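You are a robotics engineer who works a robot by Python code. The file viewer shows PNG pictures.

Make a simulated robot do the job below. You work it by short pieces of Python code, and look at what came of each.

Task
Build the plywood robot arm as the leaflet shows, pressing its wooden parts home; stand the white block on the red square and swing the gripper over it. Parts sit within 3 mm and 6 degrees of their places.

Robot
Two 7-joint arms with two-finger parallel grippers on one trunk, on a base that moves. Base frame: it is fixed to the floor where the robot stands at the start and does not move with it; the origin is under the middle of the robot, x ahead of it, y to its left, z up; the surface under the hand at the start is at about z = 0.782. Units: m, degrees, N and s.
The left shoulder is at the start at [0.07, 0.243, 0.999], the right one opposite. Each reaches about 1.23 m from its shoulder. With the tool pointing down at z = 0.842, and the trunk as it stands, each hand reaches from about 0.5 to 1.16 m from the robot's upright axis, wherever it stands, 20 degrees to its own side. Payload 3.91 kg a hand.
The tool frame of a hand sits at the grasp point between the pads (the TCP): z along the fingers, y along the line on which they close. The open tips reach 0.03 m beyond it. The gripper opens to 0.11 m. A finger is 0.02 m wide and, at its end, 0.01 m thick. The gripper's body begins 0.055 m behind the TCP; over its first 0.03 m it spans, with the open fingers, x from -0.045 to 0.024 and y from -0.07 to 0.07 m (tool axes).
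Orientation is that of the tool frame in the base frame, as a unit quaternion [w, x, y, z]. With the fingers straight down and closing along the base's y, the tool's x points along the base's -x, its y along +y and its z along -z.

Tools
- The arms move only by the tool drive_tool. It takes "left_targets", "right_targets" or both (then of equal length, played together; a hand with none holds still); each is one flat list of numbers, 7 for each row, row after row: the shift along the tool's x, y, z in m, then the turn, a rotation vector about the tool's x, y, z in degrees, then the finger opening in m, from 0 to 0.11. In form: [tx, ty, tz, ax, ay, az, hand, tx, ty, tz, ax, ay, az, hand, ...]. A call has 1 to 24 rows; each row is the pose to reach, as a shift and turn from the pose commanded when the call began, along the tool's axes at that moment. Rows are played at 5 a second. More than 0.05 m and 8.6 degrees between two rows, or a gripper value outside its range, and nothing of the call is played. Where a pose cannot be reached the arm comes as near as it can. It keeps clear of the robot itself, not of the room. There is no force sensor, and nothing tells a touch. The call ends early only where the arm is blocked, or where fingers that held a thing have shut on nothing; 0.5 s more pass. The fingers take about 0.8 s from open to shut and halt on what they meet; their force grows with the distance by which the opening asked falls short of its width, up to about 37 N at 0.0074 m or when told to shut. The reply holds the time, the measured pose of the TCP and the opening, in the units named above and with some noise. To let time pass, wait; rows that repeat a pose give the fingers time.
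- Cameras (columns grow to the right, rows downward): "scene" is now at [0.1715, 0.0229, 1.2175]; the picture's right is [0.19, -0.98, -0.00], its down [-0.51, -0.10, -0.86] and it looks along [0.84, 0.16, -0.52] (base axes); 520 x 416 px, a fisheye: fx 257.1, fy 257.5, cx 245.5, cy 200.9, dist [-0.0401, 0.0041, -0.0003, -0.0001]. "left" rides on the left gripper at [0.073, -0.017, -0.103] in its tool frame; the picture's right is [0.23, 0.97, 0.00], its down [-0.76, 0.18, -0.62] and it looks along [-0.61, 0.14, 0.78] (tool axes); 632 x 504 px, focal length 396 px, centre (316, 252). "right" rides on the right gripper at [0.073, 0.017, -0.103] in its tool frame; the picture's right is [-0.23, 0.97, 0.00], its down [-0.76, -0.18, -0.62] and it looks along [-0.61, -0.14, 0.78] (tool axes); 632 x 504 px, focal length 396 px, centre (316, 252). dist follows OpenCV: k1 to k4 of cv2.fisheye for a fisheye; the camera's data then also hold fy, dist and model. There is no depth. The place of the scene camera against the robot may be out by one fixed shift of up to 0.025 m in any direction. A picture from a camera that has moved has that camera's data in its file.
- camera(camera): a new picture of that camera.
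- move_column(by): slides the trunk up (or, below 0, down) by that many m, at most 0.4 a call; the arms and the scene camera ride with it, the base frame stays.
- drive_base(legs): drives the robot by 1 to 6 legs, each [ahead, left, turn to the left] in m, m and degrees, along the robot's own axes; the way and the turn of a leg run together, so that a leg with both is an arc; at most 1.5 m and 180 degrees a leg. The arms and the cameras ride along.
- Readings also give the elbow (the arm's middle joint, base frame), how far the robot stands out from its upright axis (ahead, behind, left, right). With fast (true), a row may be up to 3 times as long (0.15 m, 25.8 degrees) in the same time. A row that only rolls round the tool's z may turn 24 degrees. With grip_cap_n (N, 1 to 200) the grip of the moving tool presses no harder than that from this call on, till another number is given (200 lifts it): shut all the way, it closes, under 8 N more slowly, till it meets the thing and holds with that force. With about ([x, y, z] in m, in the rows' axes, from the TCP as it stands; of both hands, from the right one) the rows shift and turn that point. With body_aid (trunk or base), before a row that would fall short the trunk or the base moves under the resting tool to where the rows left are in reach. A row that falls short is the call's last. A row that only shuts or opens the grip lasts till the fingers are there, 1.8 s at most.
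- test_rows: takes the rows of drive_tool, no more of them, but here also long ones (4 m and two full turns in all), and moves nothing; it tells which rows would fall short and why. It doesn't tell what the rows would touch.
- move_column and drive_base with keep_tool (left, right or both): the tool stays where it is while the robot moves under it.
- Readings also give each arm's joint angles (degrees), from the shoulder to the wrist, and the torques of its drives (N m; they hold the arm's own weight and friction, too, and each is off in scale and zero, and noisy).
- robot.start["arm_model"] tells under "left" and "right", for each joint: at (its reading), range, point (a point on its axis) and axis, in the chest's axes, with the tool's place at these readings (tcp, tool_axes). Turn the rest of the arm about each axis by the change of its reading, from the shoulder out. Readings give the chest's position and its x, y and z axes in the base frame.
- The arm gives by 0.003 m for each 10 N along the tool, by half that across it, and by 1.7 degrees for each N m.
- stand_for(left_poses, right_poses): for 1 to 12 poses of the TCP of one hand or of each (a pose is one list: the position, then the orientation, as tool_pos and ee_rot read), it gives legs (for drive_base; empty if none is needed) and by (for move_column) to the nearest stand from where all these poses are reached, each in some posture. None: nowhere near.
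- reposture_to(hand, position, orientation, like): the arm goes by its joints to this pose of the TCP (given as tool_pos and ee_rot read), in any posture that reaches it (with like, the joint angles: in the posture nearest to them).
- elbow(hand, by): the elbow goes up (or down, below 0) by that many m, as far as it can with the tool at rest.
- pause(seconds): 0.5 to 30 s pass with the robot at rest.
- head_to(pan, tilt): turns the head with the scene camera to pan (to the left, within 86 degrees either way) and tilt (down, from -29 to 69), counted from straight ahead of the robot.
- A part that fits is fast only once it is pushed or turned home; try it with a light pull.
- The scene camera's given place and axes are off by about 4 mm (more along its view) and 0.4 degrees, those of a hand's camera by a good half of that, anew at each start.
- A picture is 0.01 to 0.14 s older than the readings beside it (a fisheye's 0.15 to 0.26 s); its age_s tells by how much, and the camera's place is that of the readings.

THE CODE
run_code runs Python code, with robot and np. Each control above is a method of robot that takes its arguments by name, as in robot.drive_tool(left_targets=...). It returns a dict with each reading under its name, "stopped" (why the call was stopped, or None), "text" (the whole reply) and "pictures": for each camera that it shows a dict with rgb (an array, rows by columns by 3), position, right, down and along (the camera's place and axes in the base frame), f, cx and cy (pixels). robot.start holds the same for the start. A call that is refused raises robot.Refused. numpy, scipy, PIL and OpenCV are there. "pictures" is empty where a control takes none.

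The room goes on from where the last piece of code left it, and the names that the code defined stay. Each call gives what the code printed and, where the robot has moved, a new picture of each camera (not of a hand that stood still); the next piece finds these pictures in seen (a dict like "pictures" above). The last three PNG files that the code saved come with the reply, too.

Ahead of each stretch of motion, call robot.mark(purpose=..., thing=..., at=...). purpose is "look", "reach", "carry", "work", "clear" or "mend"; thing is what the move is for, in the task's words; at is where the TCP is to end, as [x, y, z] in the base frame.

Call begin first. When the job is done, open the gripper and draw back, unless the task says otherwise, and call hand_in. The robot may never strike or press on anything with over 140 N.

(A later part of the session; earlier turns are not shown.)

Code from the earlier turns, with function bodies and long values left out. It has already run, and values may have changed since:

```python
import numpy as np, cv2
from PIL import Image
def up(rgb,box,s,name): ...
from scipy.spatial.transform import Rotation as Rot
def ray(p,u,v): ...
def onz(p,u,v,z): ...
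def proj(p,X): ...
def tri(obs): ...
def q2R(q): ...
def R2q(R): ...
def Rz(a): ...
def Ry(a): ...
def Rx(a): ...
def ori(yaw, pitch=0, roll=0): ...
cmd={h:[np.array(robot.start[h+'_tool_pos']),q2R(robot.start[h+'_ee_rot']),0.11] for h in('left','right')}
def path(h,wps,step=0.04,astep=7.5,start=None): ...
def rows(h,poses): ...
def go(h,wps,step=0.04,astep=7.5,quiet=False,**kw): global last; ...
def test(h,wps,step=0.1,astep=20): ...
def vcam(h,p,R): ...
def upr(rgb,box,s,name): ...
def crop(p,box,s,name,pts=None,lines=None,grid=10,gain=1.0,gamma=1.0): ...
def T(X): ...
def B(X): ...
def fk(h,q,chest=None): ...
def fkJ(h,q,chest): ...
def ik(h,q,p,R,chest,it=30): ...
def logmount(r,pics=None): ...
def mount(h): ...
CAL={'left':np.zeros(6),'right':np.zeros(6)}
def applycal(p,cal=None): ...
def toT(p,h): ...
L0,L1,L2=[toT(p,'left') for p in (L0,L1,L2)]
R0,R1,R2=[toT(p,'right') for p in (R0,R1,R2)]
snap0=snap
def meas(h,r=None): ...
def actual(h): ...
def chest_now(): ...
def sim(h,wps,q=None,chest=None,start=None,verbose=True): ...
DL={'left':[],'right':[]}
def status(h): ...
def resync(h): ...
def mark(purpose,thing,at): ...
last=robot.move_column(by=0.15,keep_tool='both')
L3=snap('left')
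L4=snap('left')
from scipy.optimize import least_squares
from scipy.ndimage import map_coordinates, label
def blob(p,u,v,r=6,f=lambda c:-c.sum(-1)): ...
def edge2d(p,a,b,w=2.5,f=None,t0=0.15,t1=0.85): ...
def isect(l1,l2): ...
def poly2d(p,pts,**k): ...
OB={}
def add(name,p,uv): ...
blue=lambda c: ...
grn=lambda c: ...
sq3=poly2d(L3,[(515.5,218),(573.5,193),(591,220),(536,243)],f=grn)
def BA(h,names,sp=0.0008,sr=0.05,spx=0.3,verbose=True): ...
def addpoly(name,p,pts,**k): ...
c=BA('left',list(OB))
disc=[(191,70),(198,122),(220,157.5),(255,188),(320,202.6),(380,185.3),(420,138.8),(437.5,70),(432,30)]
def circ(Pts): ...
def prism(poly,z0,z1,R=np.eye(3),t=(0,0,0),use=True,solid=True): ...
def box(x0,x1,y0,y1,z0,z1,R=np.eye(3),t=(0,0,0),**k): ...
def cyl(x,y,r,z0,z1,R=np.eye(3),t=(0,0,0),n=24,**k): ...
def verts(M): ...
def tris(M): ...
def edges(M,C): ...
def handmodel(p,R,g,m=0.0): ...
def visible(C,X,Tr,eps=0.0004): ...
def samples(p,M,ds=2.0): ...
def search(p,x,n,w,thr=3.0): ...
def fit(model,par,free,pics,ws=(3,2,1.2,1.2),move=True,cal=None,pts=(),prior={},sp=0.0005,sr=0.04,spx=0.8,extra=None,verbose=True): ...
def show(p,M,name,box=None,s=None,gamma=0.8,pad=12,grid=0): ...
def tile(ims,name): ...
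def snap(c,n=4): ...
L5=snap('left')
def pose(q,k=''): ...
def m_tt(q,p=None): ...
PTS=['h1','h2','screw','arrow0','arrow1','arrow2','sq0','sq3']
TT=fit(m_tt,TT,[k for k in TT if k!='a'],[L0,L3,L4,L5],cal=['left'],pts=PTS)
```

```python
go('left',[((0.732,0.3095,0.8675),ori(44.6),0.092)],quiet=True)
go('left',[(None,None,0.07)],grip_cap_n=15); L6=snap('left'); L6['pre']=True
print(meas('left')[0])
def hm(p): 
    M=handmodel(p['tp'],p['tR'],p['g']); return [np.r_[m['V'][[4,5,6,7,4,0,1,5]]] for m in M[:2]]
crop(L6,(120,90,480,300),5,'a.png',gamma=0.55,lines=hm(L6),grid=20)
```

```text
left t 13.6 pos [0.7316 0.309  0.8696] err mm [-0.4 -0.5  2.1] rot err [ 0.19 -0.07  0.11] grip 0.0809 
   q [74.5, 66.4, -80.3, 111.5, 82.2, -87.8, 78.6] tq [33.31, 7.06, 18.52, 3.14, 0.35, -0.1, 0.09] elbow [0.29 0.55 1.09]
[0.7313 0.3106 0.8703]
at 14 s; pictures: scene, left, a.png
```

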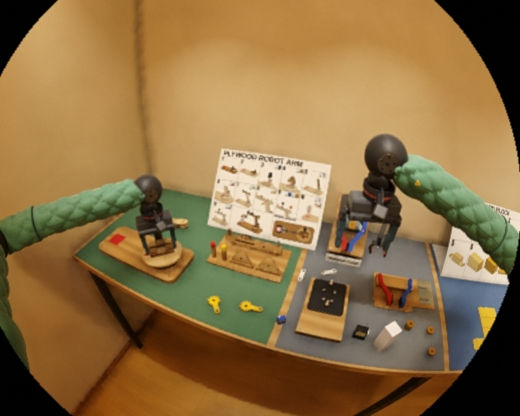

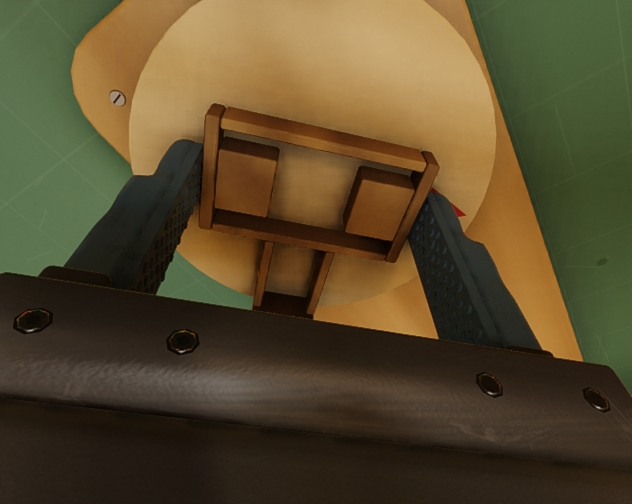

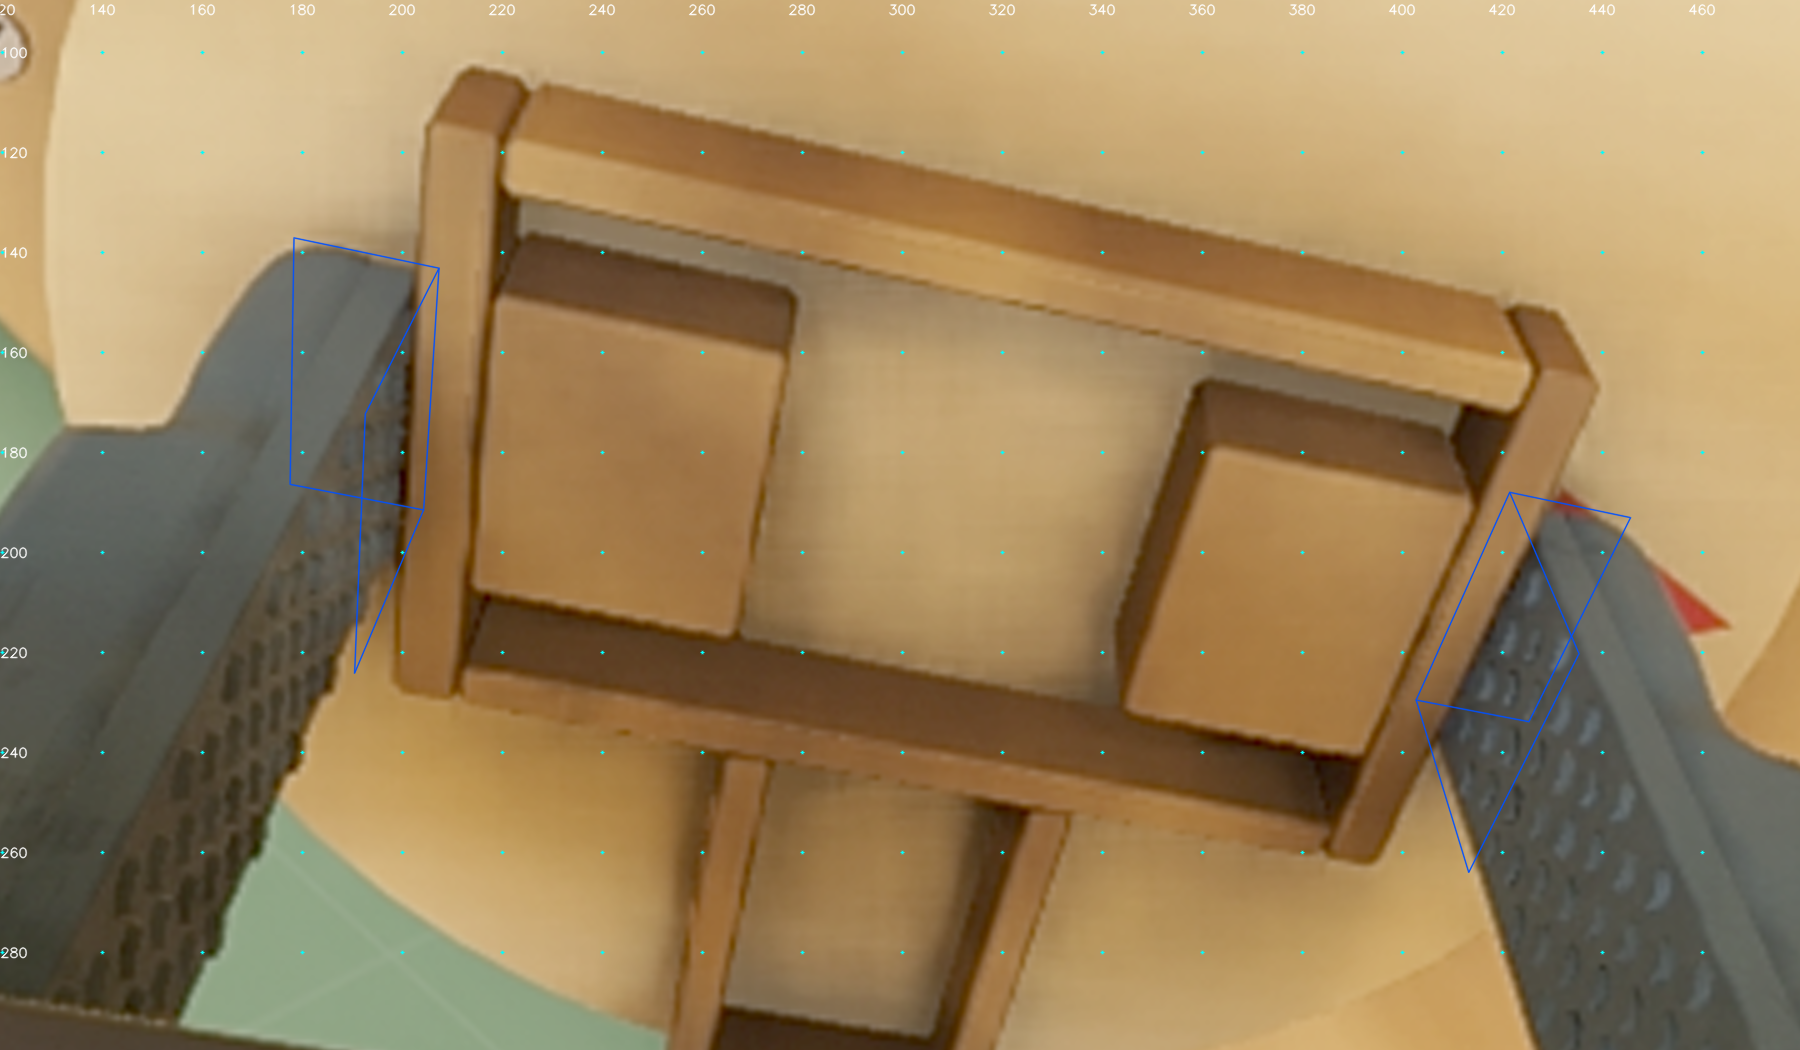

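```python
mark('work','turntable',cmd['left'][0])
go('left',[(None,ori(-0.1),None)],astep=5); L7=snap('left')
add('screw',L7,blob(L7,*proj(L7,tri(OB['screw'])[0])[0],13,lambda c:cv2.morphologyEx(c[...,2],cv2.MORPH_CLOSE,np.ones((5,5))))) if False else None
print(meas('left')[0])
show(L7,m_tt(TT,L7),'a.png',box=(0,0,632,360),s=2.5)
```

```text
left t 15.9 pos [0.7333 0.3097 0.8697] err mm [1.3 0.2 2.2] rot err [ 0.03 -0.3  -0.03] grip 0.0809 
   q [74.8, 66.6, -80.7, 111.7, 82.1, -87.3, 33.8] tq [31.22, 7.69, 16.8, 5.16, 1.64, -0.83, 0.01] elbow [0.29 0.55 1.09]
[0.7312 0.3104 0.8702]
at 16 s; pictures: scene, left, a.png
```

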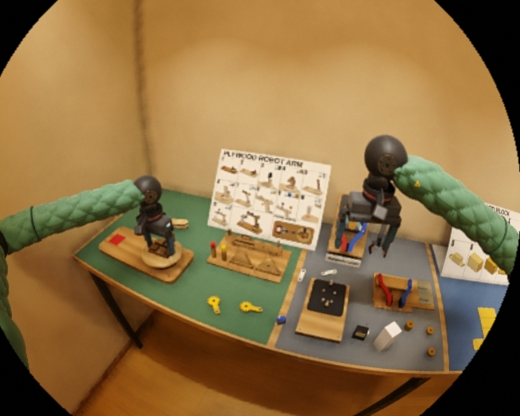

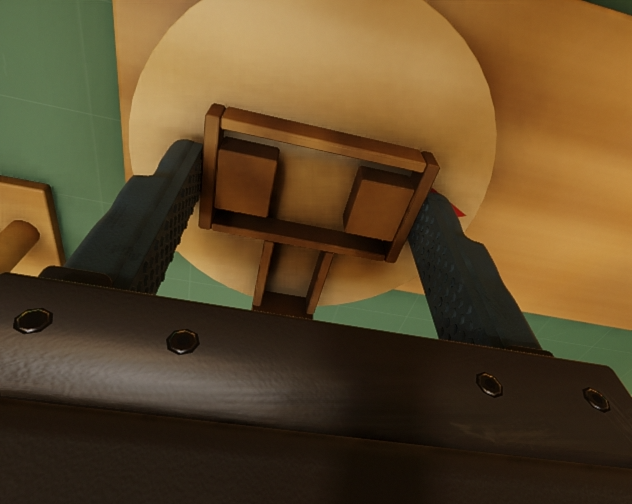

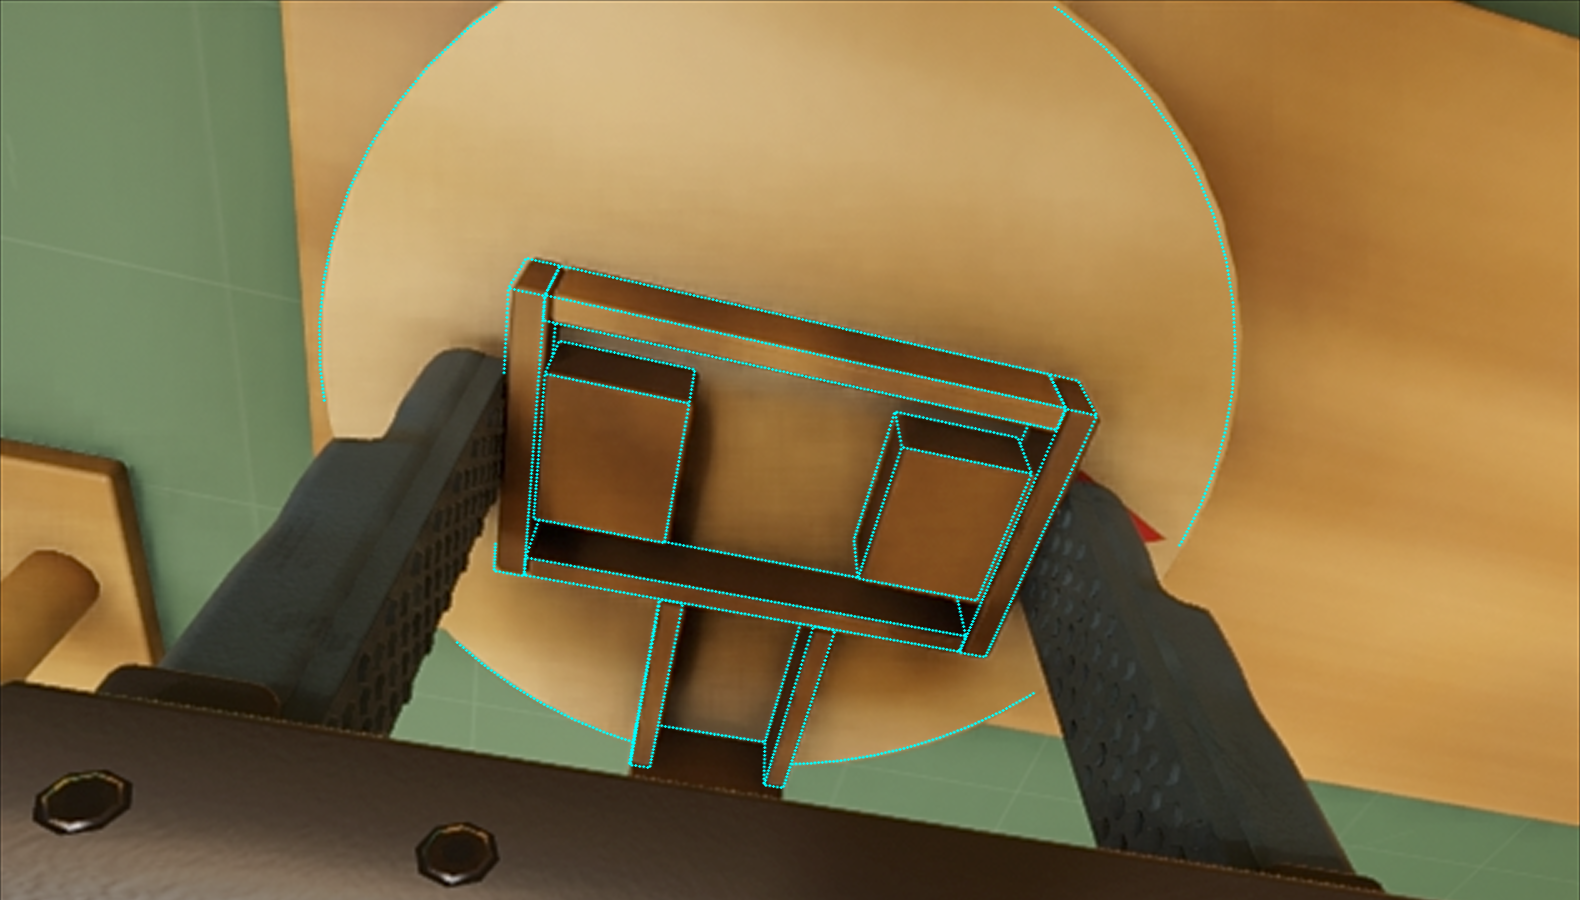

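```python
TT['pt']=4;TT['bh']=37
def exC(q):
    return [((p['tR'].T@(np.array([q['x'],q['y'],q['z']+10])*1e-3-p['tp']))[1])/0.0002 for p in (L6,L7)]+[(np.degrees(np.arctan2(-p['tR'][0,1],p['tR'][1,1]))-q[k])/0.08 for p,k in((L6,'a0'),(L7,'a'))]
TT=fit(m_tt,TT,list(TT),[L0,L3,L4,L5,L6,L7],cal=['left'],pts=PTS,ws=(2,1.2,1.2),extra=exC,spx=1.5)
for n in PTS: print(n,*tri(OB[n]))
crop(R1,(200,140,360,290),8,'a.png',gamma=0.55)
print([onz(R1,u,v,0.822) for u,v in [(305,181.5),(340,173),(345.5,190),(312,199.5)]],[onz(R1,u,v,0.782) for u,v in [(303,165.5),(338,154)]])
```

```text
x=731.71(0.49) y=309.62(0.36) z=836.63(1.33) a=-0.16(0.07) a0=44.72(0.06) h=11.01(0.08) dh=0.13(0.12) r=68.48(0.19) wi=19.17(0.06) wo=22.58(0.07) li=35.65(0.11) lo=40.18(0.12) bw=11.81(0.05) bi=15.23(0.06) bo=34.91(0.11) pb=61.35(0.21) pi=10.69(0.05) po=14.39(0.06) ph=11.00(0.18) pt=1.39(0.83) bh=39.00(0.37)
 edges [(1140, 0.19), (1181, 0.22), (1357, 0.16), (1752, 0.2), (1644, 0.21), (1646, 0.22)] shift [[-0.2, 0.2, -0.1], [0.3, 0.6, 0.5], [-0.6, -0.6, 0.8], [0.0, -0.1, -0.3], [0.8, 0.2, -0.3], [-0.1, -0.4, -0.4], [-1.0, 0.5, -0.6]]
 cal left [ 1.    0.3  -0.58 -0.17  0.32  0.17] sd [0.54 0.22 1.22 0.07 0.06 0.05]
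h1 [0.9334 0.3571 0.8081] [array([ 0.1, -0.1]), array([-0. , -0.1]), array([-0.1,  0.2])]
h2 [0.8998 0.4777 0.8077] [array([-0.1,  0.1]), array([ 0.1, -0.1]), array([0. , 0.1])]
screw [0.7891 0.2477 0.8036] [array([ 0. , -0.2]), array([-0.1,  0.1]), array([-0.1,  0. ]), array([-0.,  0.])]
arrow0 [0.6933 0.3362 0.8358] [array([ 0., -0.]), array([-0., -0.])]
arrow1 [0.6862 0.3558 0.8361] [array([ 0., -0.]), array([-0.1, -0. ]), array([ 0., -0.])]
arrow2 [0.7057 0.3488 0.8358] [array([ 0., -0.]), array([-0., -0.])]
sq0 [0.7597 0.5159 0.8057] [array([ 0., -0.]), array([-0.,  0.])]
sq3 [0.7593 0.5676 0.8083] [array([-0.1,  0. ]), array([ 0.1, -0. ])]
[array([ 0.6552, -0.3464,  0.822 ]), array([ 0.6611, -0.3144,  0.822 ]), array([ 0.6791, -0.3168,  0.822 ]), array([ 0.6749, -0.349 ,  0.822 ])] [array([ 0.6573, -0.3508,  0.782 ]), array([ 0.6612, -0.3146,  0.782 ])]
at 16 s; pictures: a.png
```

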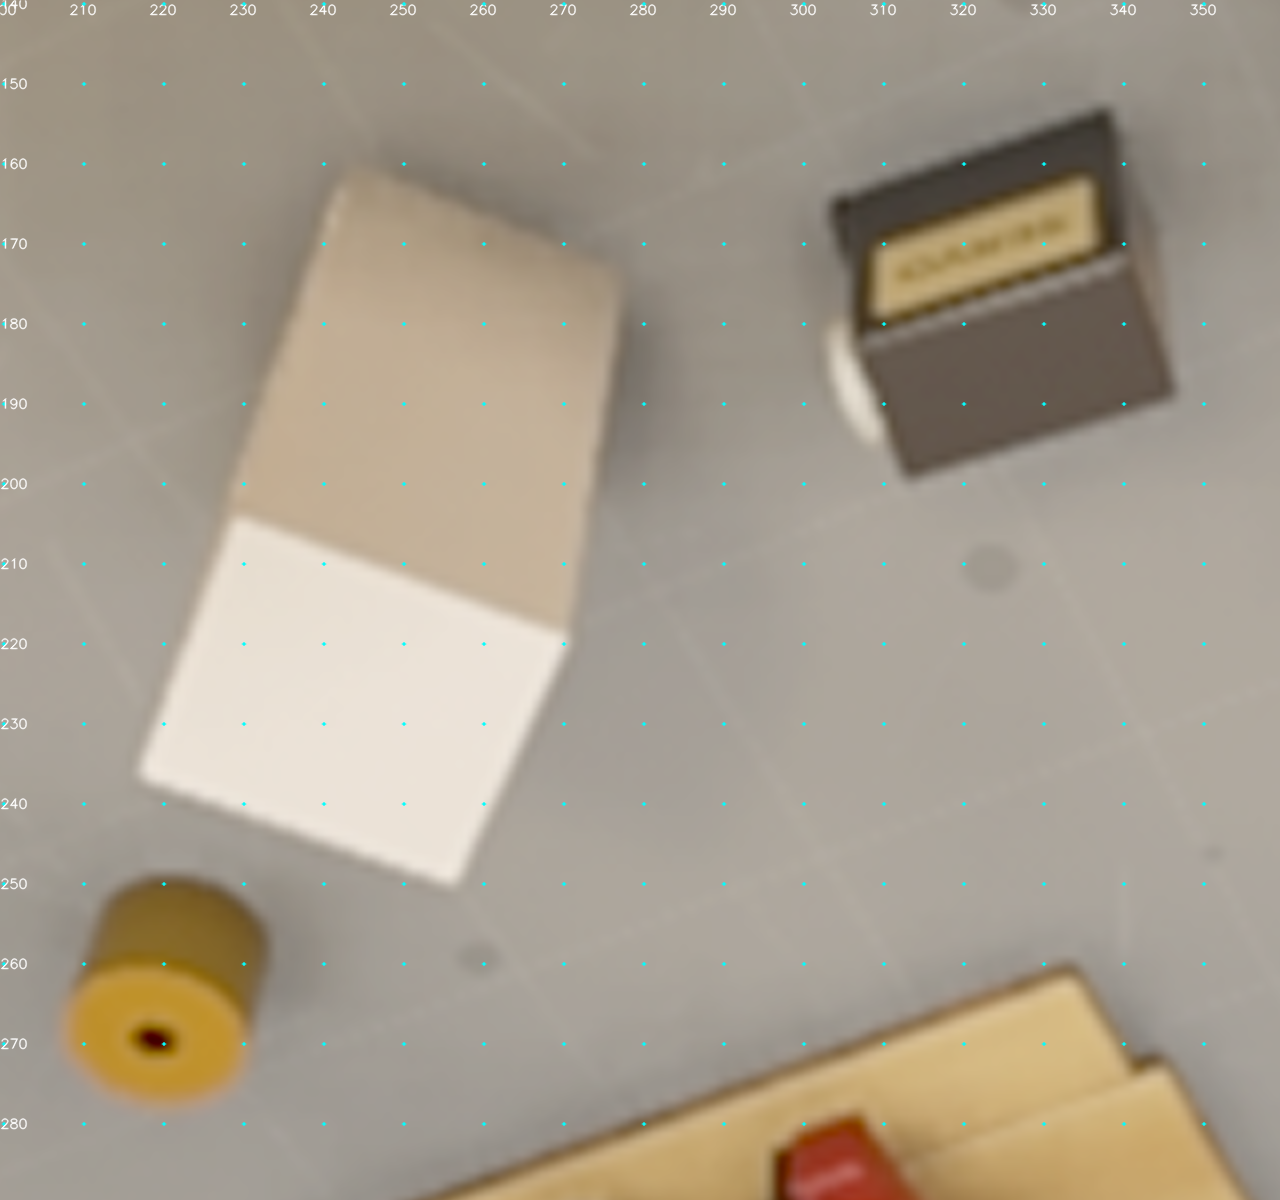

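```python
for y0,y1 in((82,0),(-98,-180)):
    w=[((0.68,-0.32,1.0),ori((y0+11)/2),None),((0.667,-0.332,0.96),ori(y0),0.06),((0.667,-0.332,0.832),None,None),((0.667,-0.3,0.97),None,None),((0.775,0.31,0.95),ori(y1),None),((0.775,0.31,0.885),None,None)]
    sim('right',w); test('right',w)
```

```text
q [  74.   56.  -66.  135.  -89.  104. -138.] err 0.000 elbow [ 0.627 -0.803  1.071] wrist [ 0.68 -0.32  1.19]
q [  90.   60.  -90.  138.  -90.   90. -172.] err 0.015 elbow [ 0.617 -0.821  1.148] wrist [ 0.657 -0.322  1.15 ]
q [ 118.   47. -141.  135.  -98.   56. -169.] err 0.012 elbow [ 0.653 -0.744  1.306] wrist [ 0.667 -0.332  1.022]
q [ 114.   54. -115.  137.  -84.   76. -172.] err 0.000 elbow [ 0.63  -0.786  1.275] wrist [ 0.667 -0.3    1.16 ]
q [ 102.  -15. -109.   63.  -69.   76.  -95.] err 0.000 elbow [ 0.696 -0.173  1.245] wrist [0.775 0.31  1.14 ]
q [  98.  -16. -111.   63.  -71.   73.  -95.] err 0.000 elbow [ 0.698 -0.166  1.209] wrist [0.775 0.31  1.075]
right hand would fall short: row 5, 14, 15, 16 (row 5: joint 7 at its end (1 is at the shoulder); short by 0.053 m and 1.0 degrees; the last pose is in reach with the trunk moved by -0.2 m; with body_aid the robot looks for a place from which the rows are in reach)
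q [ 74.  57. -67. 135. -89. 103. -48.] err 0.000 elbow [ 0.627 -0.804  1.075] wrist [ 0.68 -0.32  1.19]
q [ 71.  59. -68. 138. -93. 101.   5.] err 0.000 elbow [ 0.607 -0.821  1.06 ] wrist [ 0.667 -0.332  1.15 ]
q [  61.   59.  -75.  135. -108.   93.    3.] err 0.000 elbow [ 0.586 -0.826  1.009] wrist [ 0.667 -0.332  1.022]
q [ 72.  54. -68. 137. -92. 102.   9.] err 0.000 elbow [ 0.636 -0.789  1.055] wrist [ 0.667 -0.3    1.16 ]
q [  79.  -14.  -75.   63. -107.  100.   85.] err 0.000 elbow [ 0.701 -0.179  1.062] wrist [0.775 0.31  1.14 ]
q [  76.  -14.  -78.   63. -109.   97.   85.] err 0.000 elbow [ 0.695 -0.182  1.028] wrist [0.775 0.31  1.075]
right hand would fall short: row 16, 17, 18 (row 16: the arm would meet the other arm; short by 0.026 m and 3.0 degrees; the last pose is in reach with the trunk moved by -0.2 m; with body_aid the robot looks for a place from which the rows are in reach)
at 16 s; pictures: scene
```

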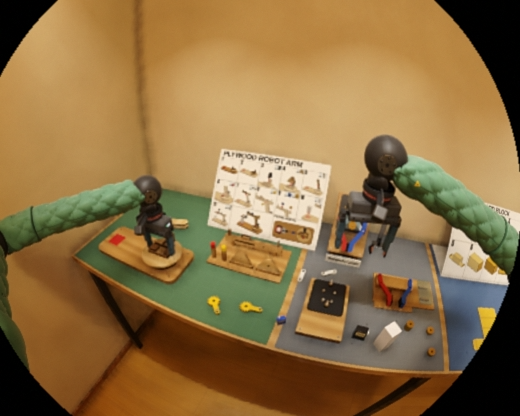

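```python
def resample(h,ps,n):
    ps=[tuple(cmd[h])]+ps; out=[]
    for s in np.linspace(0,len(ps)-1,n+1)[1:]:
        i=min(int(s),len(ps)-2); f=s-i; a,b=ps[i],ps[i+1]
        out.append((a[0]*(1-f)+b[0]*f,a[1]@Rot.from_rotvec(Rot.from_matrix(a[1].T@b[1]).as_rotvec()*f).as_matrix(),a[2]*(1-f)+b[2]*f))
    return out
def go2(wl,wr,step=0.04,astep=7.5,**kw):
    global last
    pl,pr=path('left',wl,step,astep),path('right',wr,step,astep); n=max(len(pl),len(pr)); pl,pr=resample('left',pl,n),resample('right',pr,n)
    while pl:
        n=len(pl); k=n if n<=24 else int(np.ceil(n/np.ceil(n/24)))
        a,b,pl,pr=pl[:k],pr[:k],pl[k:],pr[k:]
        r=robot.drive_tool(left_targets=rows('left',a),right_targets=rows('right',b),**kw); last=r
        cmd['left']=list(a[-1]); cmd['right']=list(b[-1])
        if r['stopped'] or 'short' in r['text']: print('STOPPED',r['stopped'],r['text']); raise RuntimeError('stopped')
    status('left');status('right'); return r
_go=go
def go(h,wps,**k):
    r=_go(h,wps,**k)
    if r['stopped'] or 'short' in r['text']: raise RuntimeError('stopped')
    return r
mark('clear','turntable',(0.765,0.44,0.91))
go('left',[(None,None,0.095)],quiet=True)
mark('reach','black servo',(0.667,-0.332,0.835))
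go2([((0.732,0.3095,0.90),None,0.11,0.02),((0.745,0.37,0.95),ori(-45,15),0.11)],[((0.69,-0.32,1.0),ori(-45),0.1)])
L8=snap('left');R3=snap('right')
go2([((0.765,0.44,0.91),ori(-90,35),0.11)],[((0.667,-0.332,0.92),ori(-98),0.07)])
L9=snap('left');R4=snap('right')
tile([L8['rgb'],R3['rgb']],'a.png')
```

```text
left t 19.7 pos [0.7454 0.3697 0.9488] err mm [ 0.4 -0.3 -1.2] rot err [ 0.07 -0.19  0.03] grip 0.1097 
   q [75.5, 73.1, -73.8, 108.5, 91.7, -78.9, -21.4] tq [29.97, 9.28, 18.79, 1.59, 0.37, -0.08, 0.09] elbow [0.23 0.57 1.11]
right t 19.7 pos [ 0.6903 -0.3217  1.    ] err mm [ 0.3 -1.7 -0. ] rot err [-0.23  0.14  0.08] grip 0.0999 
   q [81.8, 58.2, -74.3, 135.3, -87.1, 99.2, -47.6] tq [35.09, 3.22, 17.08, -0.18, -0.16, 0.13, 0.17] elbow [ 0.62 -0.81  1.12]
left t 21.9 pos [0.7645 0.4385 0.9106] err mm [-0.5 -1.5  0.6] rot err [-0.02 -0.25 -0.08] grip 0.1097 
   q [70.3, 69.8, -72.0, 87.9, 118.0, -85.3, -85.9] tq [33.69, 13.97, 18.42, 2.85, 0.76, -0.15, 0.08] elbow [0.26 0.56 1.08]
right t 21.9 pos [ 0.6668 -0.3325  0.9217] err mm [-0.2 -0.5  1.7] rot err [-0.15 -0.   -0.07] grip 0.0701 
   q [76.0, 60.7, -79.2, 138.6, -96.0, 94.2, 5.9] tq [32.75, 4.96, 13.63, 3.03, -0.11, -0.06, 0.43] elbow [ 0.6  -0.83  1.09]
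at 22 s; pictures: scene, right, left, a.png
```

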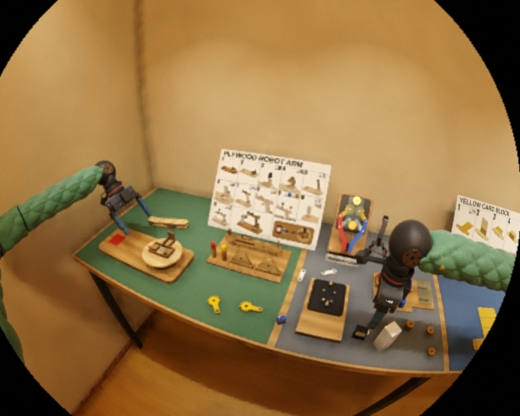

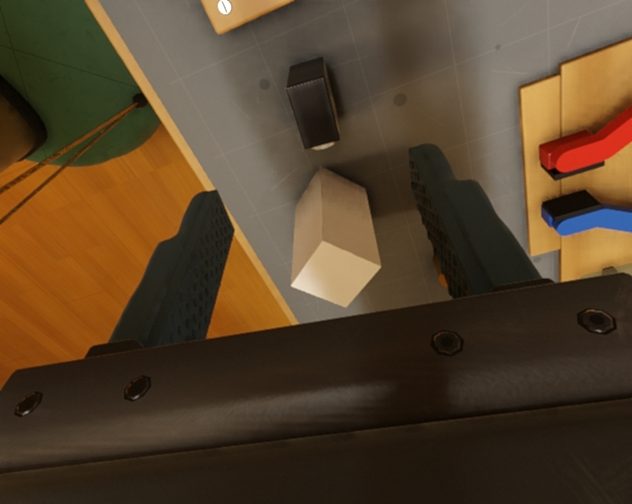

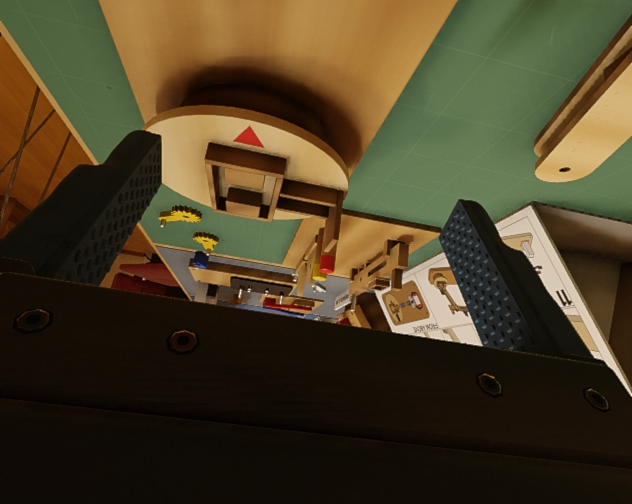

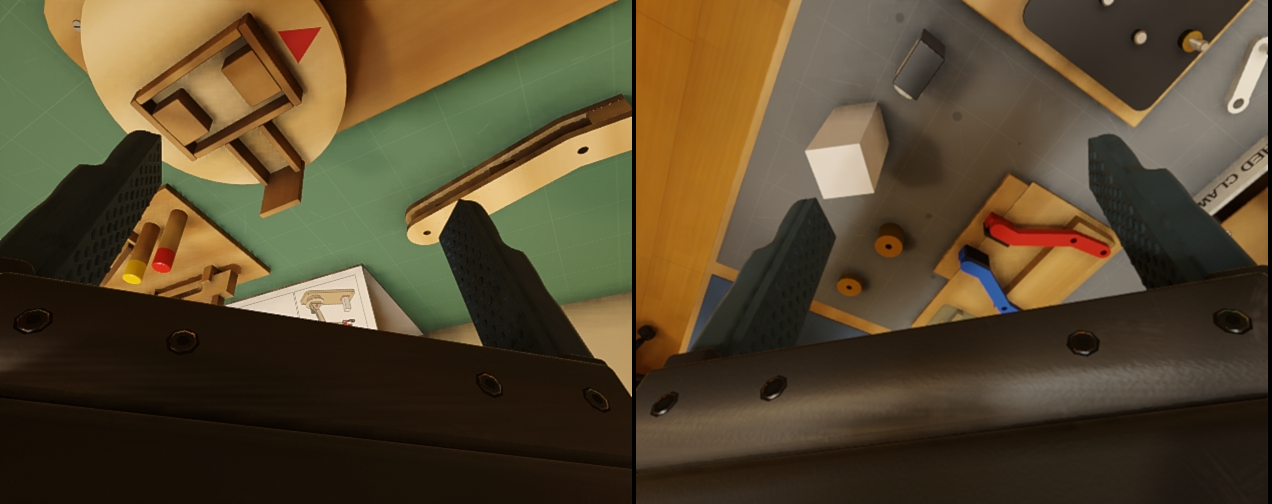

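```python
add('h1',L8,blob(L8,426.5,232.5,7));add('h2',L8,blob(L8,582.5,150,9));add('h1',L9,blob(L9,564,169,10))
TT=fit(m_tt,TT,[],[L8,L9],ws=(8,6,4,3,2),sp=0.003,verbose=True)
TT['pt']=3.6;TT['bh']=37
TT=fit(m_tt,TT,list(TT),[L0,L3,L4,L5,L6,L7,L8,L9],cal=['left'],pts=PTS,ws=(2,1.2,1.2),extra=exC,spx=1.5)
for n in PTS: print(n,*tri(OB[n]))
tile([show(L8,m_tt(TT,L8),None),show(L9,m_tt(TT,L9),None)],'a.png')
add('d1',R1,blob(R1,326,138,6));add('d1',R3,blob(R3,263.5,17.5,8));add('d1',R4,blob(R4,264,84,10))
add('d2',R1,blob(R1,323.3,210.3,6));add('d2',R3,blob(R3,320.5,116,9));add('d2',R4,blob(R4,399.5,99.5,11))
add('wt',R1,blob(R1,219,269.5,5));add('wt',R3,blob(R3,252,246.5,6));add('wt',R2,blob(R2,9,21,8))
add('d3',R1,blob(R1,259.3,259,5));add('d3',R3,blob(R3,291.5,216,6));add('d3',R2,blob(R2,83.5,44,8))
cl=lambda c:cv2.morphologyEx(c[...,2],cv2.MORPH_CLOSE,np.ones((4,4)))
add('sc',R1,blob(R1,373,127.5,7,blue));add('sc',R4,blob(R4,224,7,10,blue))
RP=['d1','d2','wt','d3']
for n in RP+['sc']: print(n,OB[n][0][1:],*tri(OB[n]))
crop(R4,(270,45,360,165),9,'b.png',gamma=0.5);crop(R3,(240,15,330,115),9,'c.png',gamma=0.5)
```

```text
edges [(1400, 0.26), (1001, 0.4)] shift [[-0.4, -0.8, 1.6], [-0.5, -3.6, 0.1]]
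x=732.27(0.28) y=310.00(0.24) z=834.88(0.92) a=-0.20(0.06) a0=44.76(0.06) h=11.18(0.07) dh=0.34(0.09) r=68.69(0.15) wi=19.20(0.05) wo=22.60(0.05) li=35.70(0.08) lo=40.15(0.09) bw=11.81(0.04) bi=15.28(0.05) bo=34.97(0.09) pb=61.42(0.17) pi=10.69(0.05) po=14.32(0.05) ph=11.42(0.12) pt=2.54(0.24) bh=39.01(0.28)
 edges [(1145, 0.2), (1182, 0.22), (1353, 0.17), (1750, 0.22), (1642, 0.23), (1639, 0.24), (1368, 0.26), (955, 0.27)] shift [[0.0, 0.4, -0.1], [0.2, 0.6, 0.4], [-0.4, -0.6, 0.6], [0.1, -0.3, -0.6], [0.8, 0.1, -0.7], [-0.2, -0.1, -0.7], [-0.3, 0.1, 1.1], [0.2, -0.3, 0.2], [-1.4, 0.3, -1.0]]
 cal left [ 0.17  0.32  0.25 -0.06  0.34  0.13] sd [0.41 0.2  0.99 0.05 0.05 0.04]
h1 [0.9342 0.3577 0.8061] [array([ 0.1, -0.2]), array([ 0. , -0.1]), array([-0. ,  0.1]), array([-0. ,  0.1]), array([0.1, 0.1])]
h2 [0.9    0.4778 0.8063] [array([-0.1,  0.1]), array([ 0.1, -0.1]), array([-0.1,  0.1]), array([ 0. , -0.1])]
screw [0.7897 0.2479 0.802 ] [array([ 0. , -0.1]), array([-0.1,  0.1]), array([-0.1, -0. ]), array([0., 0.])]
arrow0 [0.6937 0.3366 0.8343] [array([ 0., -0.]), array([-0., -0.])]
arrow1 [0.6866 0.3563 0.8345] [array([ 0., -0.]), array([-0.1, -0. ]), array([0., 0.])]
arrow2 [0.7062 0.3492 0.8343] [array([ 0., -0.]), array([-0., -0.])]
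sq0 [0.7601 0.5164 0.8039] [array([ 0., -0.]), array([-0.,  0.])]
sq3 [0.7597 0.568  0.8065] [array([-0.1,  0. ]), array([ 0.1, -0. ])]
d1 (327.3364183105083, 138.0411813924571) [ 0.6413 -0.3159  0.7833] [array([ 1. , -0.8]), array([0.2, 0.5]), array([0.6, 1.7])]
d2 (323.3277433949542, 210.5446456091048) [ 0.7129 -0.3536  0.7824] [array([ 0.8, -0.9]), array([0.4, 0.5]), array([0.3, 1.9])]
wt (218.86307268652436, 269.4945666847933) [ 0.7202 -0.488   0.8046] [array([ 0.4, -0.6]), array([0.2, 1.1]), array([-0.1, -0.6])]
d3 (259.22277183951076, 259.3710194591194) [ 0.7418 -0.4508  0.7824] [array([ 0.4, -0.6]), array([0.2, 1.2]), array([-0.1, -0.6])]
sc (373.588435675756, 127.64258857021015) [ 0.6433 -0.2722  0.8021] [array([ 1.4, -0.7]), array([1.3, 3. ])]
at 22 s; pictures: a.png, b.png, c.png
```

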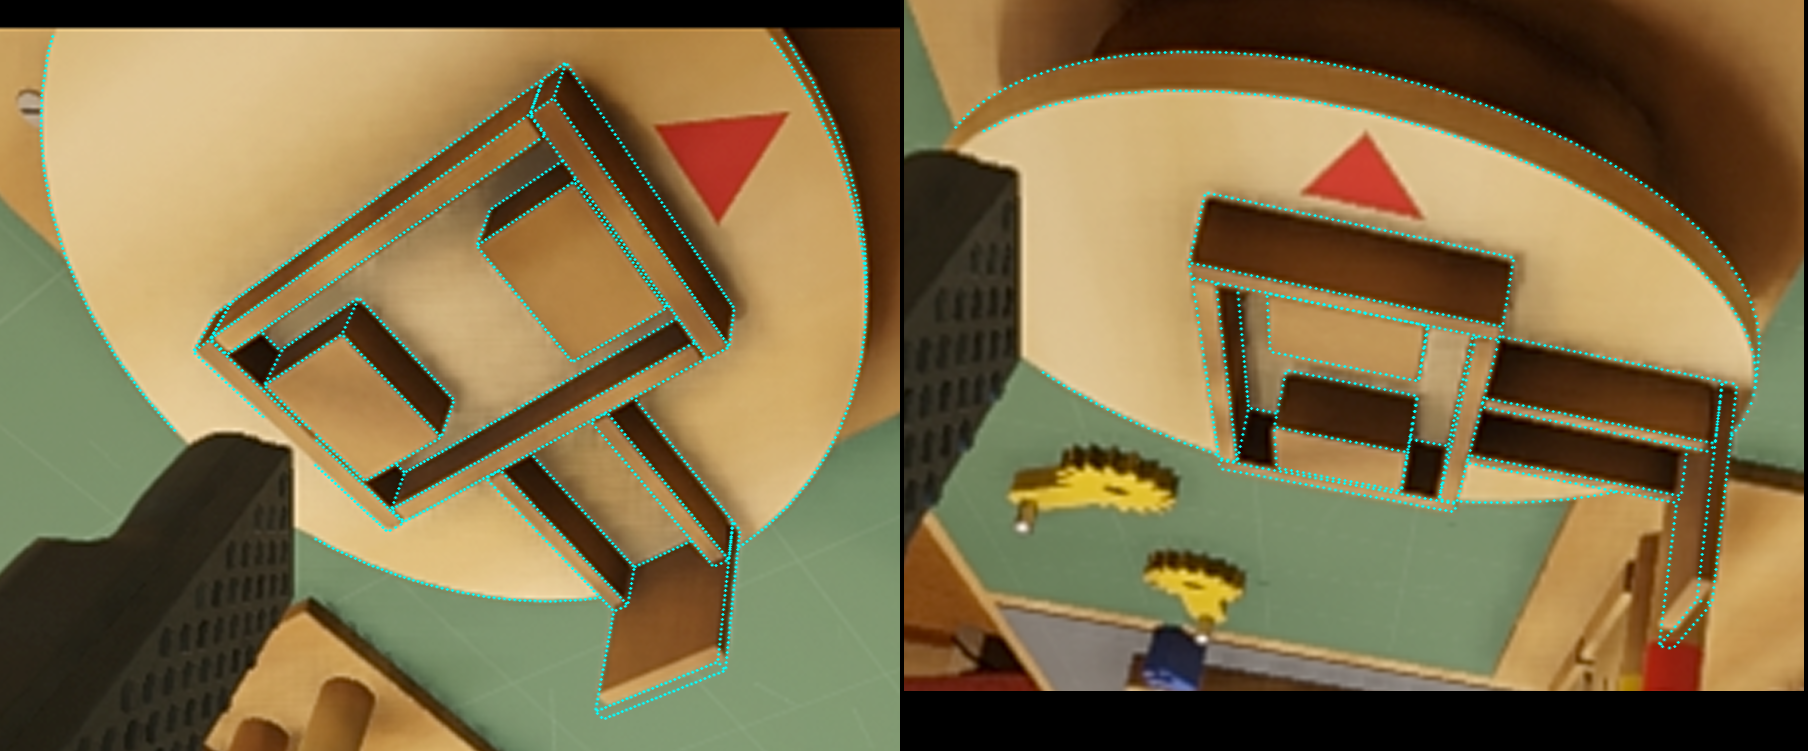

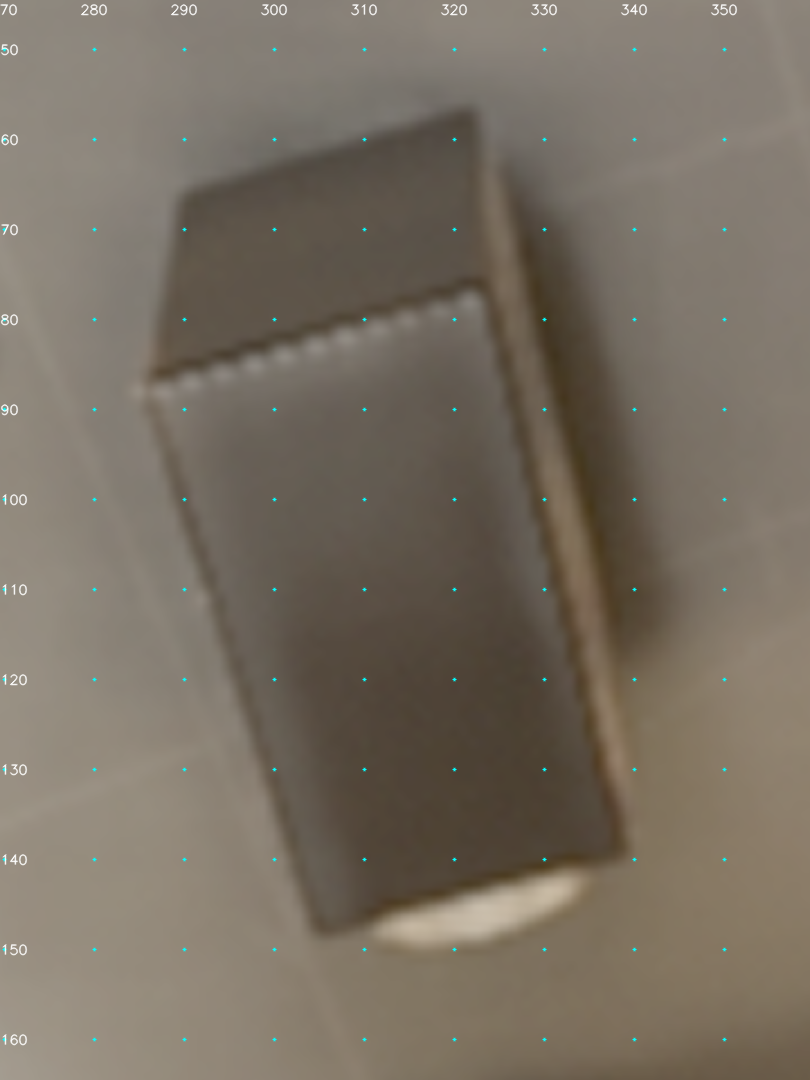

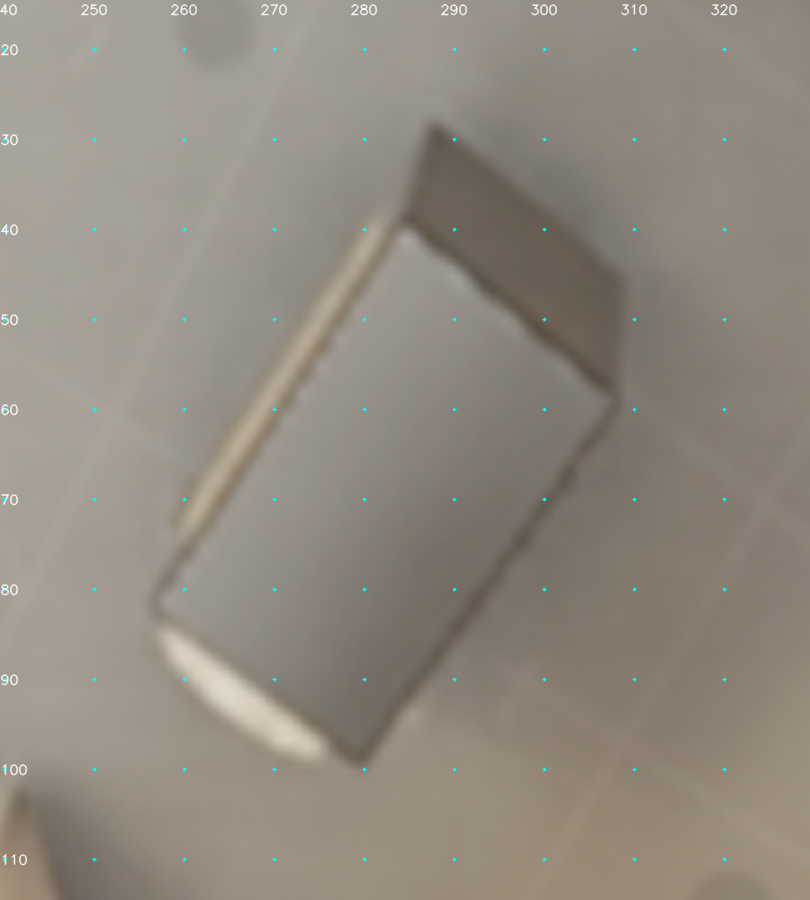

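```python
TT['pt']=3.8;TT['bh']=35.5
TT=fit(m_tt,TT,['pt','bh'],[L0,L3,L4,L8,L9],move=None,ws=(1.5,1.2))
R1['loose']=2;R2['loose']=2
CAL['right']=BA('right',RP)
def m_sv(q,p=None):
    R,t=pose(q); return [box(-q['l']/2,q['l']/2,-q['w']/2,q['w']/2,0,q['h'],R,t)]
def m_bl(q,p=None):
    R,t=pose(q,'b'); return [box(-q['bw']/2,q['bw']/2,-q['bw']/2,q['bw']/2,0,q['bh'],R,t)]
c=[tri([(R1,*a),(R3,*b),(R4,*d)]) for a,b,d in [((340.5,171.5),(284,39),(286,87)),((346.5,189),(308.3,59),(323,76.5)),((313,199.3),(279.5,100),(339.5,139.5)),((307,182.5),(256,82),(305,148.7))]];print(c)
c=np.array([k[0] for k in c]);print(c.mean(0))
b=[tri([(R1,*a),(R3,*b),(R4,*d)]) for a,b,d in [((228.5,203.5),(170,152),(291.5,286)),((270.5,219),(224,144),(324,240)),((256.5,250.5),(237,191),(380.5,266)),((216.7,236.5),(186,197),(346,306))]];print(b)
b=np.array([k[0] for k in b]);print(b.mean(0),np.degrees(np.arctan2(*(b[2]-b[1])[1::-1])))
SV=dict(x=c.mean(0)[0]*1e3,y=c.mean(0)[1]*1e3,z=782.5,a=82,l=36,w=20,h=38,bx=b.mean(0)[0]*1e3,by=b.mean(0)[1]*1e3,bz=782.5,ba=np.degrees(np.arctan2(*(b[2]-b[1])[1::-1])),bw=34,bh=b.mean(0)[2]*1e3-782.5)
SV['h']=c.mean(0)[2]*1e3-782.5
mm=lambda q,p=None:m_sv(q)+m_bl(q)
SV=fit(mm,SV,list(SV),[R1,R3,R4],cal=['right'],pts=RP,ws=(2,1.5,1.2))
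tile([show(p,mm(SV),None,s=4) for p in (R1,R3,R4)],'a.png')
```

```text
pt=3.69(0.10) bh=34.40(0.09)
 edges [(1155, 0.2), (1193, 0.22), (1374, 0.17), (1381, 0.26), (941, 0.27)] shift []
cost 2.134994785764169 cal mm [-0.6821  0.299   0.0039] deg [0.0943 0.1486 0.0225] sd [1.4424 1.4685 2.9998] [0.2197 0.249  0.2307]
[[-0.08  0.2  -0.37  0.01  0.01  0.  ]
 [ 0.1  -0.16  0.43 -0.01 -0.    0.  ]
 [-0.04  0.03 -0.06 -0.   -0.   -0.01]
 [ 0.02 -0.07 -0.01 -0.   -0.    0.  ]]
d1 [ 0.6422 -0.3156  0.7825] [array([-0.,  0.]), array([-0.1, -0. ]), array([ 0. , -0.1])]
d2 [ 0.7139 -0.3531  0.7819] [array([-0., -0.]), array([ 0.1, -0. ]), array([-0.1,  0.1])]
wt [ 0.721  -0.4867  0.8044] [array([-0.,  0.]), array([-0.,  0.]), array([0.1, 0. ])]
d3 [ 0.7425 -0.4495  0.7822] [array([ 0.1, -0.1]), array([-0. ,  0.1]), array([-0.1,  0. ])]
[(array([ 0.6599, -0.3119,  0.8226]), [array([-0.1,  0.1]), array([ 0.1, -0.1]), array([-0.1, -0.1])]), (array([ 0.6787, -0.3139,  0.8223]), [array([0. , 0.2]), array([-0.5, -0.2]), array([ 0.4, -0.5])]), (array([ 0.6756, -0.3469,  0.8218]), [array([-0.4,  0.4]), array([-0.1, -0.4]), array([-0. , -0.5])]), (array([ 0.6565, -0.3441,  0.8237]), [array([-0.8,  0.6]), array([ 0.4, -0.5]), array([-0.6, -0.7])])]
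[ 0.6677 -0.3292  0.8226]
[(array([ 0.6271, -0.3999,  0.864 ]), [array([-0.2,  0.9]), array([-1.1, -0.9]), array([ 0.5, -1. ])]), (array([ 0.6549, -0.3763,  0.8643]), [array([-0.3,  0.7]), array([-0.5, -0.5]), array([-0.1, -1. ])]), (array([ 0.6768, -0.4022,  0.8664]), [array([ 0.2, -0.3]), array([0.1, 0.6]), array([-0.3,  0.1])]), (array([ 0.6494, -0.4263,  0.8647]), [array([ 0.1, -0.5]), array([1. , 0.7]), array([-0.7,  0.5])])]
[ 0.652  -0.4012  0.8649] -49.825433432414926
x=667.50(0.59) y=-329.29(0.59) z=781.43(3.16) a=84.05(0.29) l=33.05(0.22) w=19.81(0.14) h=40.85(0.71) bx=651.57(0.69) by=-400.89(0.77) bz=782.62(3.05) ba=-50.10(0.25) bw=36.09(0.21) bh=82.61(0.60)
 edges [(273, 0.22), (345, 0.15), (456, 0.13)] shift [[0.2, 0.1, -0.8], [-0.0, -0.0, 0.4], [0.0, 0.0, -0.2], [-0.1, -0.0, -0.1]]
 cal right [ 0.03  0.13 -0.    0.    0.15  0.09] sd [0.75 0.68 2.5  0.11 0.15 0.17]
at 22 s; pictures: a.png
```

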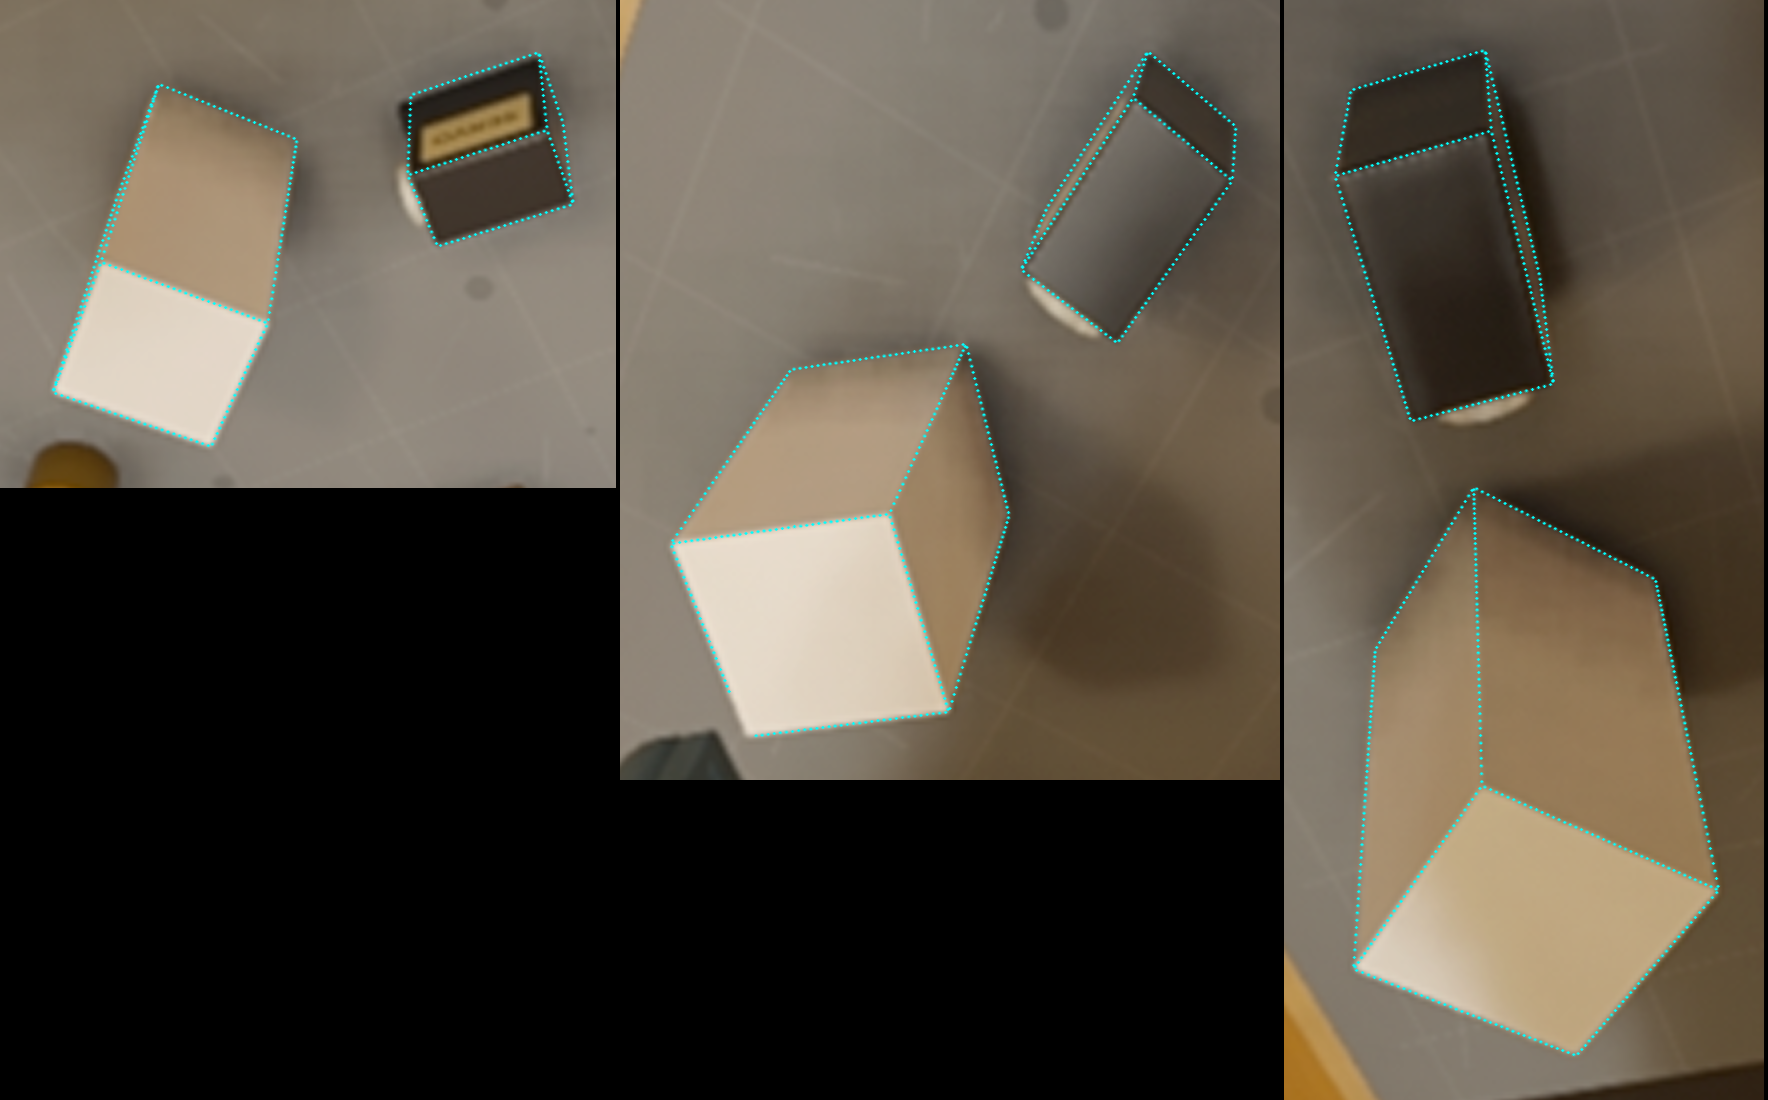

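```python
mark('reach','black servo',(0.6675,-0.3293,0.829))
go('right',[((0.6675,-0.3293,0.87),ori(-95.95),0.05,0.03),((0.6675,-0.3293,0.829),None,0.036,0.02)]); R5=snap('right')
SV=fit(mm,SV,list(SV),[R1,R3,R4,R5],cal=['right'],pts=RP,ws=(4,2,1.5,1.2))
print('in tool',R5['tR'].T@(pose(SV)[1]-R5['tp']))
show(R5,mm(SV),'a.png',box=(200,80,440,330),gamma=0.6)
```

```text
right t 23.2 pos [ 0.6682 -0.3281  0.8264] err mm [ 0.7  1.2 -2.6] rot err [ 0.04 -0.04  0.19] grip 0.0361 
   q [69.0, 59.9, -84.5, 136.2, -106.8, 88.6, 2.6] tq [32.48, 7.42, 14.2, 6.31, -0.29, 0.0, 0.33] elbow [ 0.6  -0.83  1.05]
x=667.51(0.55) y=-329.47(0.52) z=780.15(2.76) a=84.07(0.25) l=33.20(0.17) w=19.89(0.11) h=40.81(0.38) bx=651.46(0.66) by=-401.43(0.61) bz=780.89(2.72) ba=-50.05(0.25) bw=36.27(0.14) bh=83.17(0.41)
 edges [(274, 0.22), (346, 0.16), (458, 0.13), (363, 0.13)] shift [[-0.3, 0.1, -0.6], [0.0, -0.1, 0.4], [0.0, -0.1, -0.5], [-0.0, 0.1, 0.3], [0.1, 0.0, -0.1]]
 cal right [ 0.3   0.22  0.02 -0.    0.14  0.09] sd [0.63 0.62 2.5  0.1  0.14 0.17]
in tool [-0.0007  0.0008  0.0477]
at 23 s; pictures: scene, right, a.png
```

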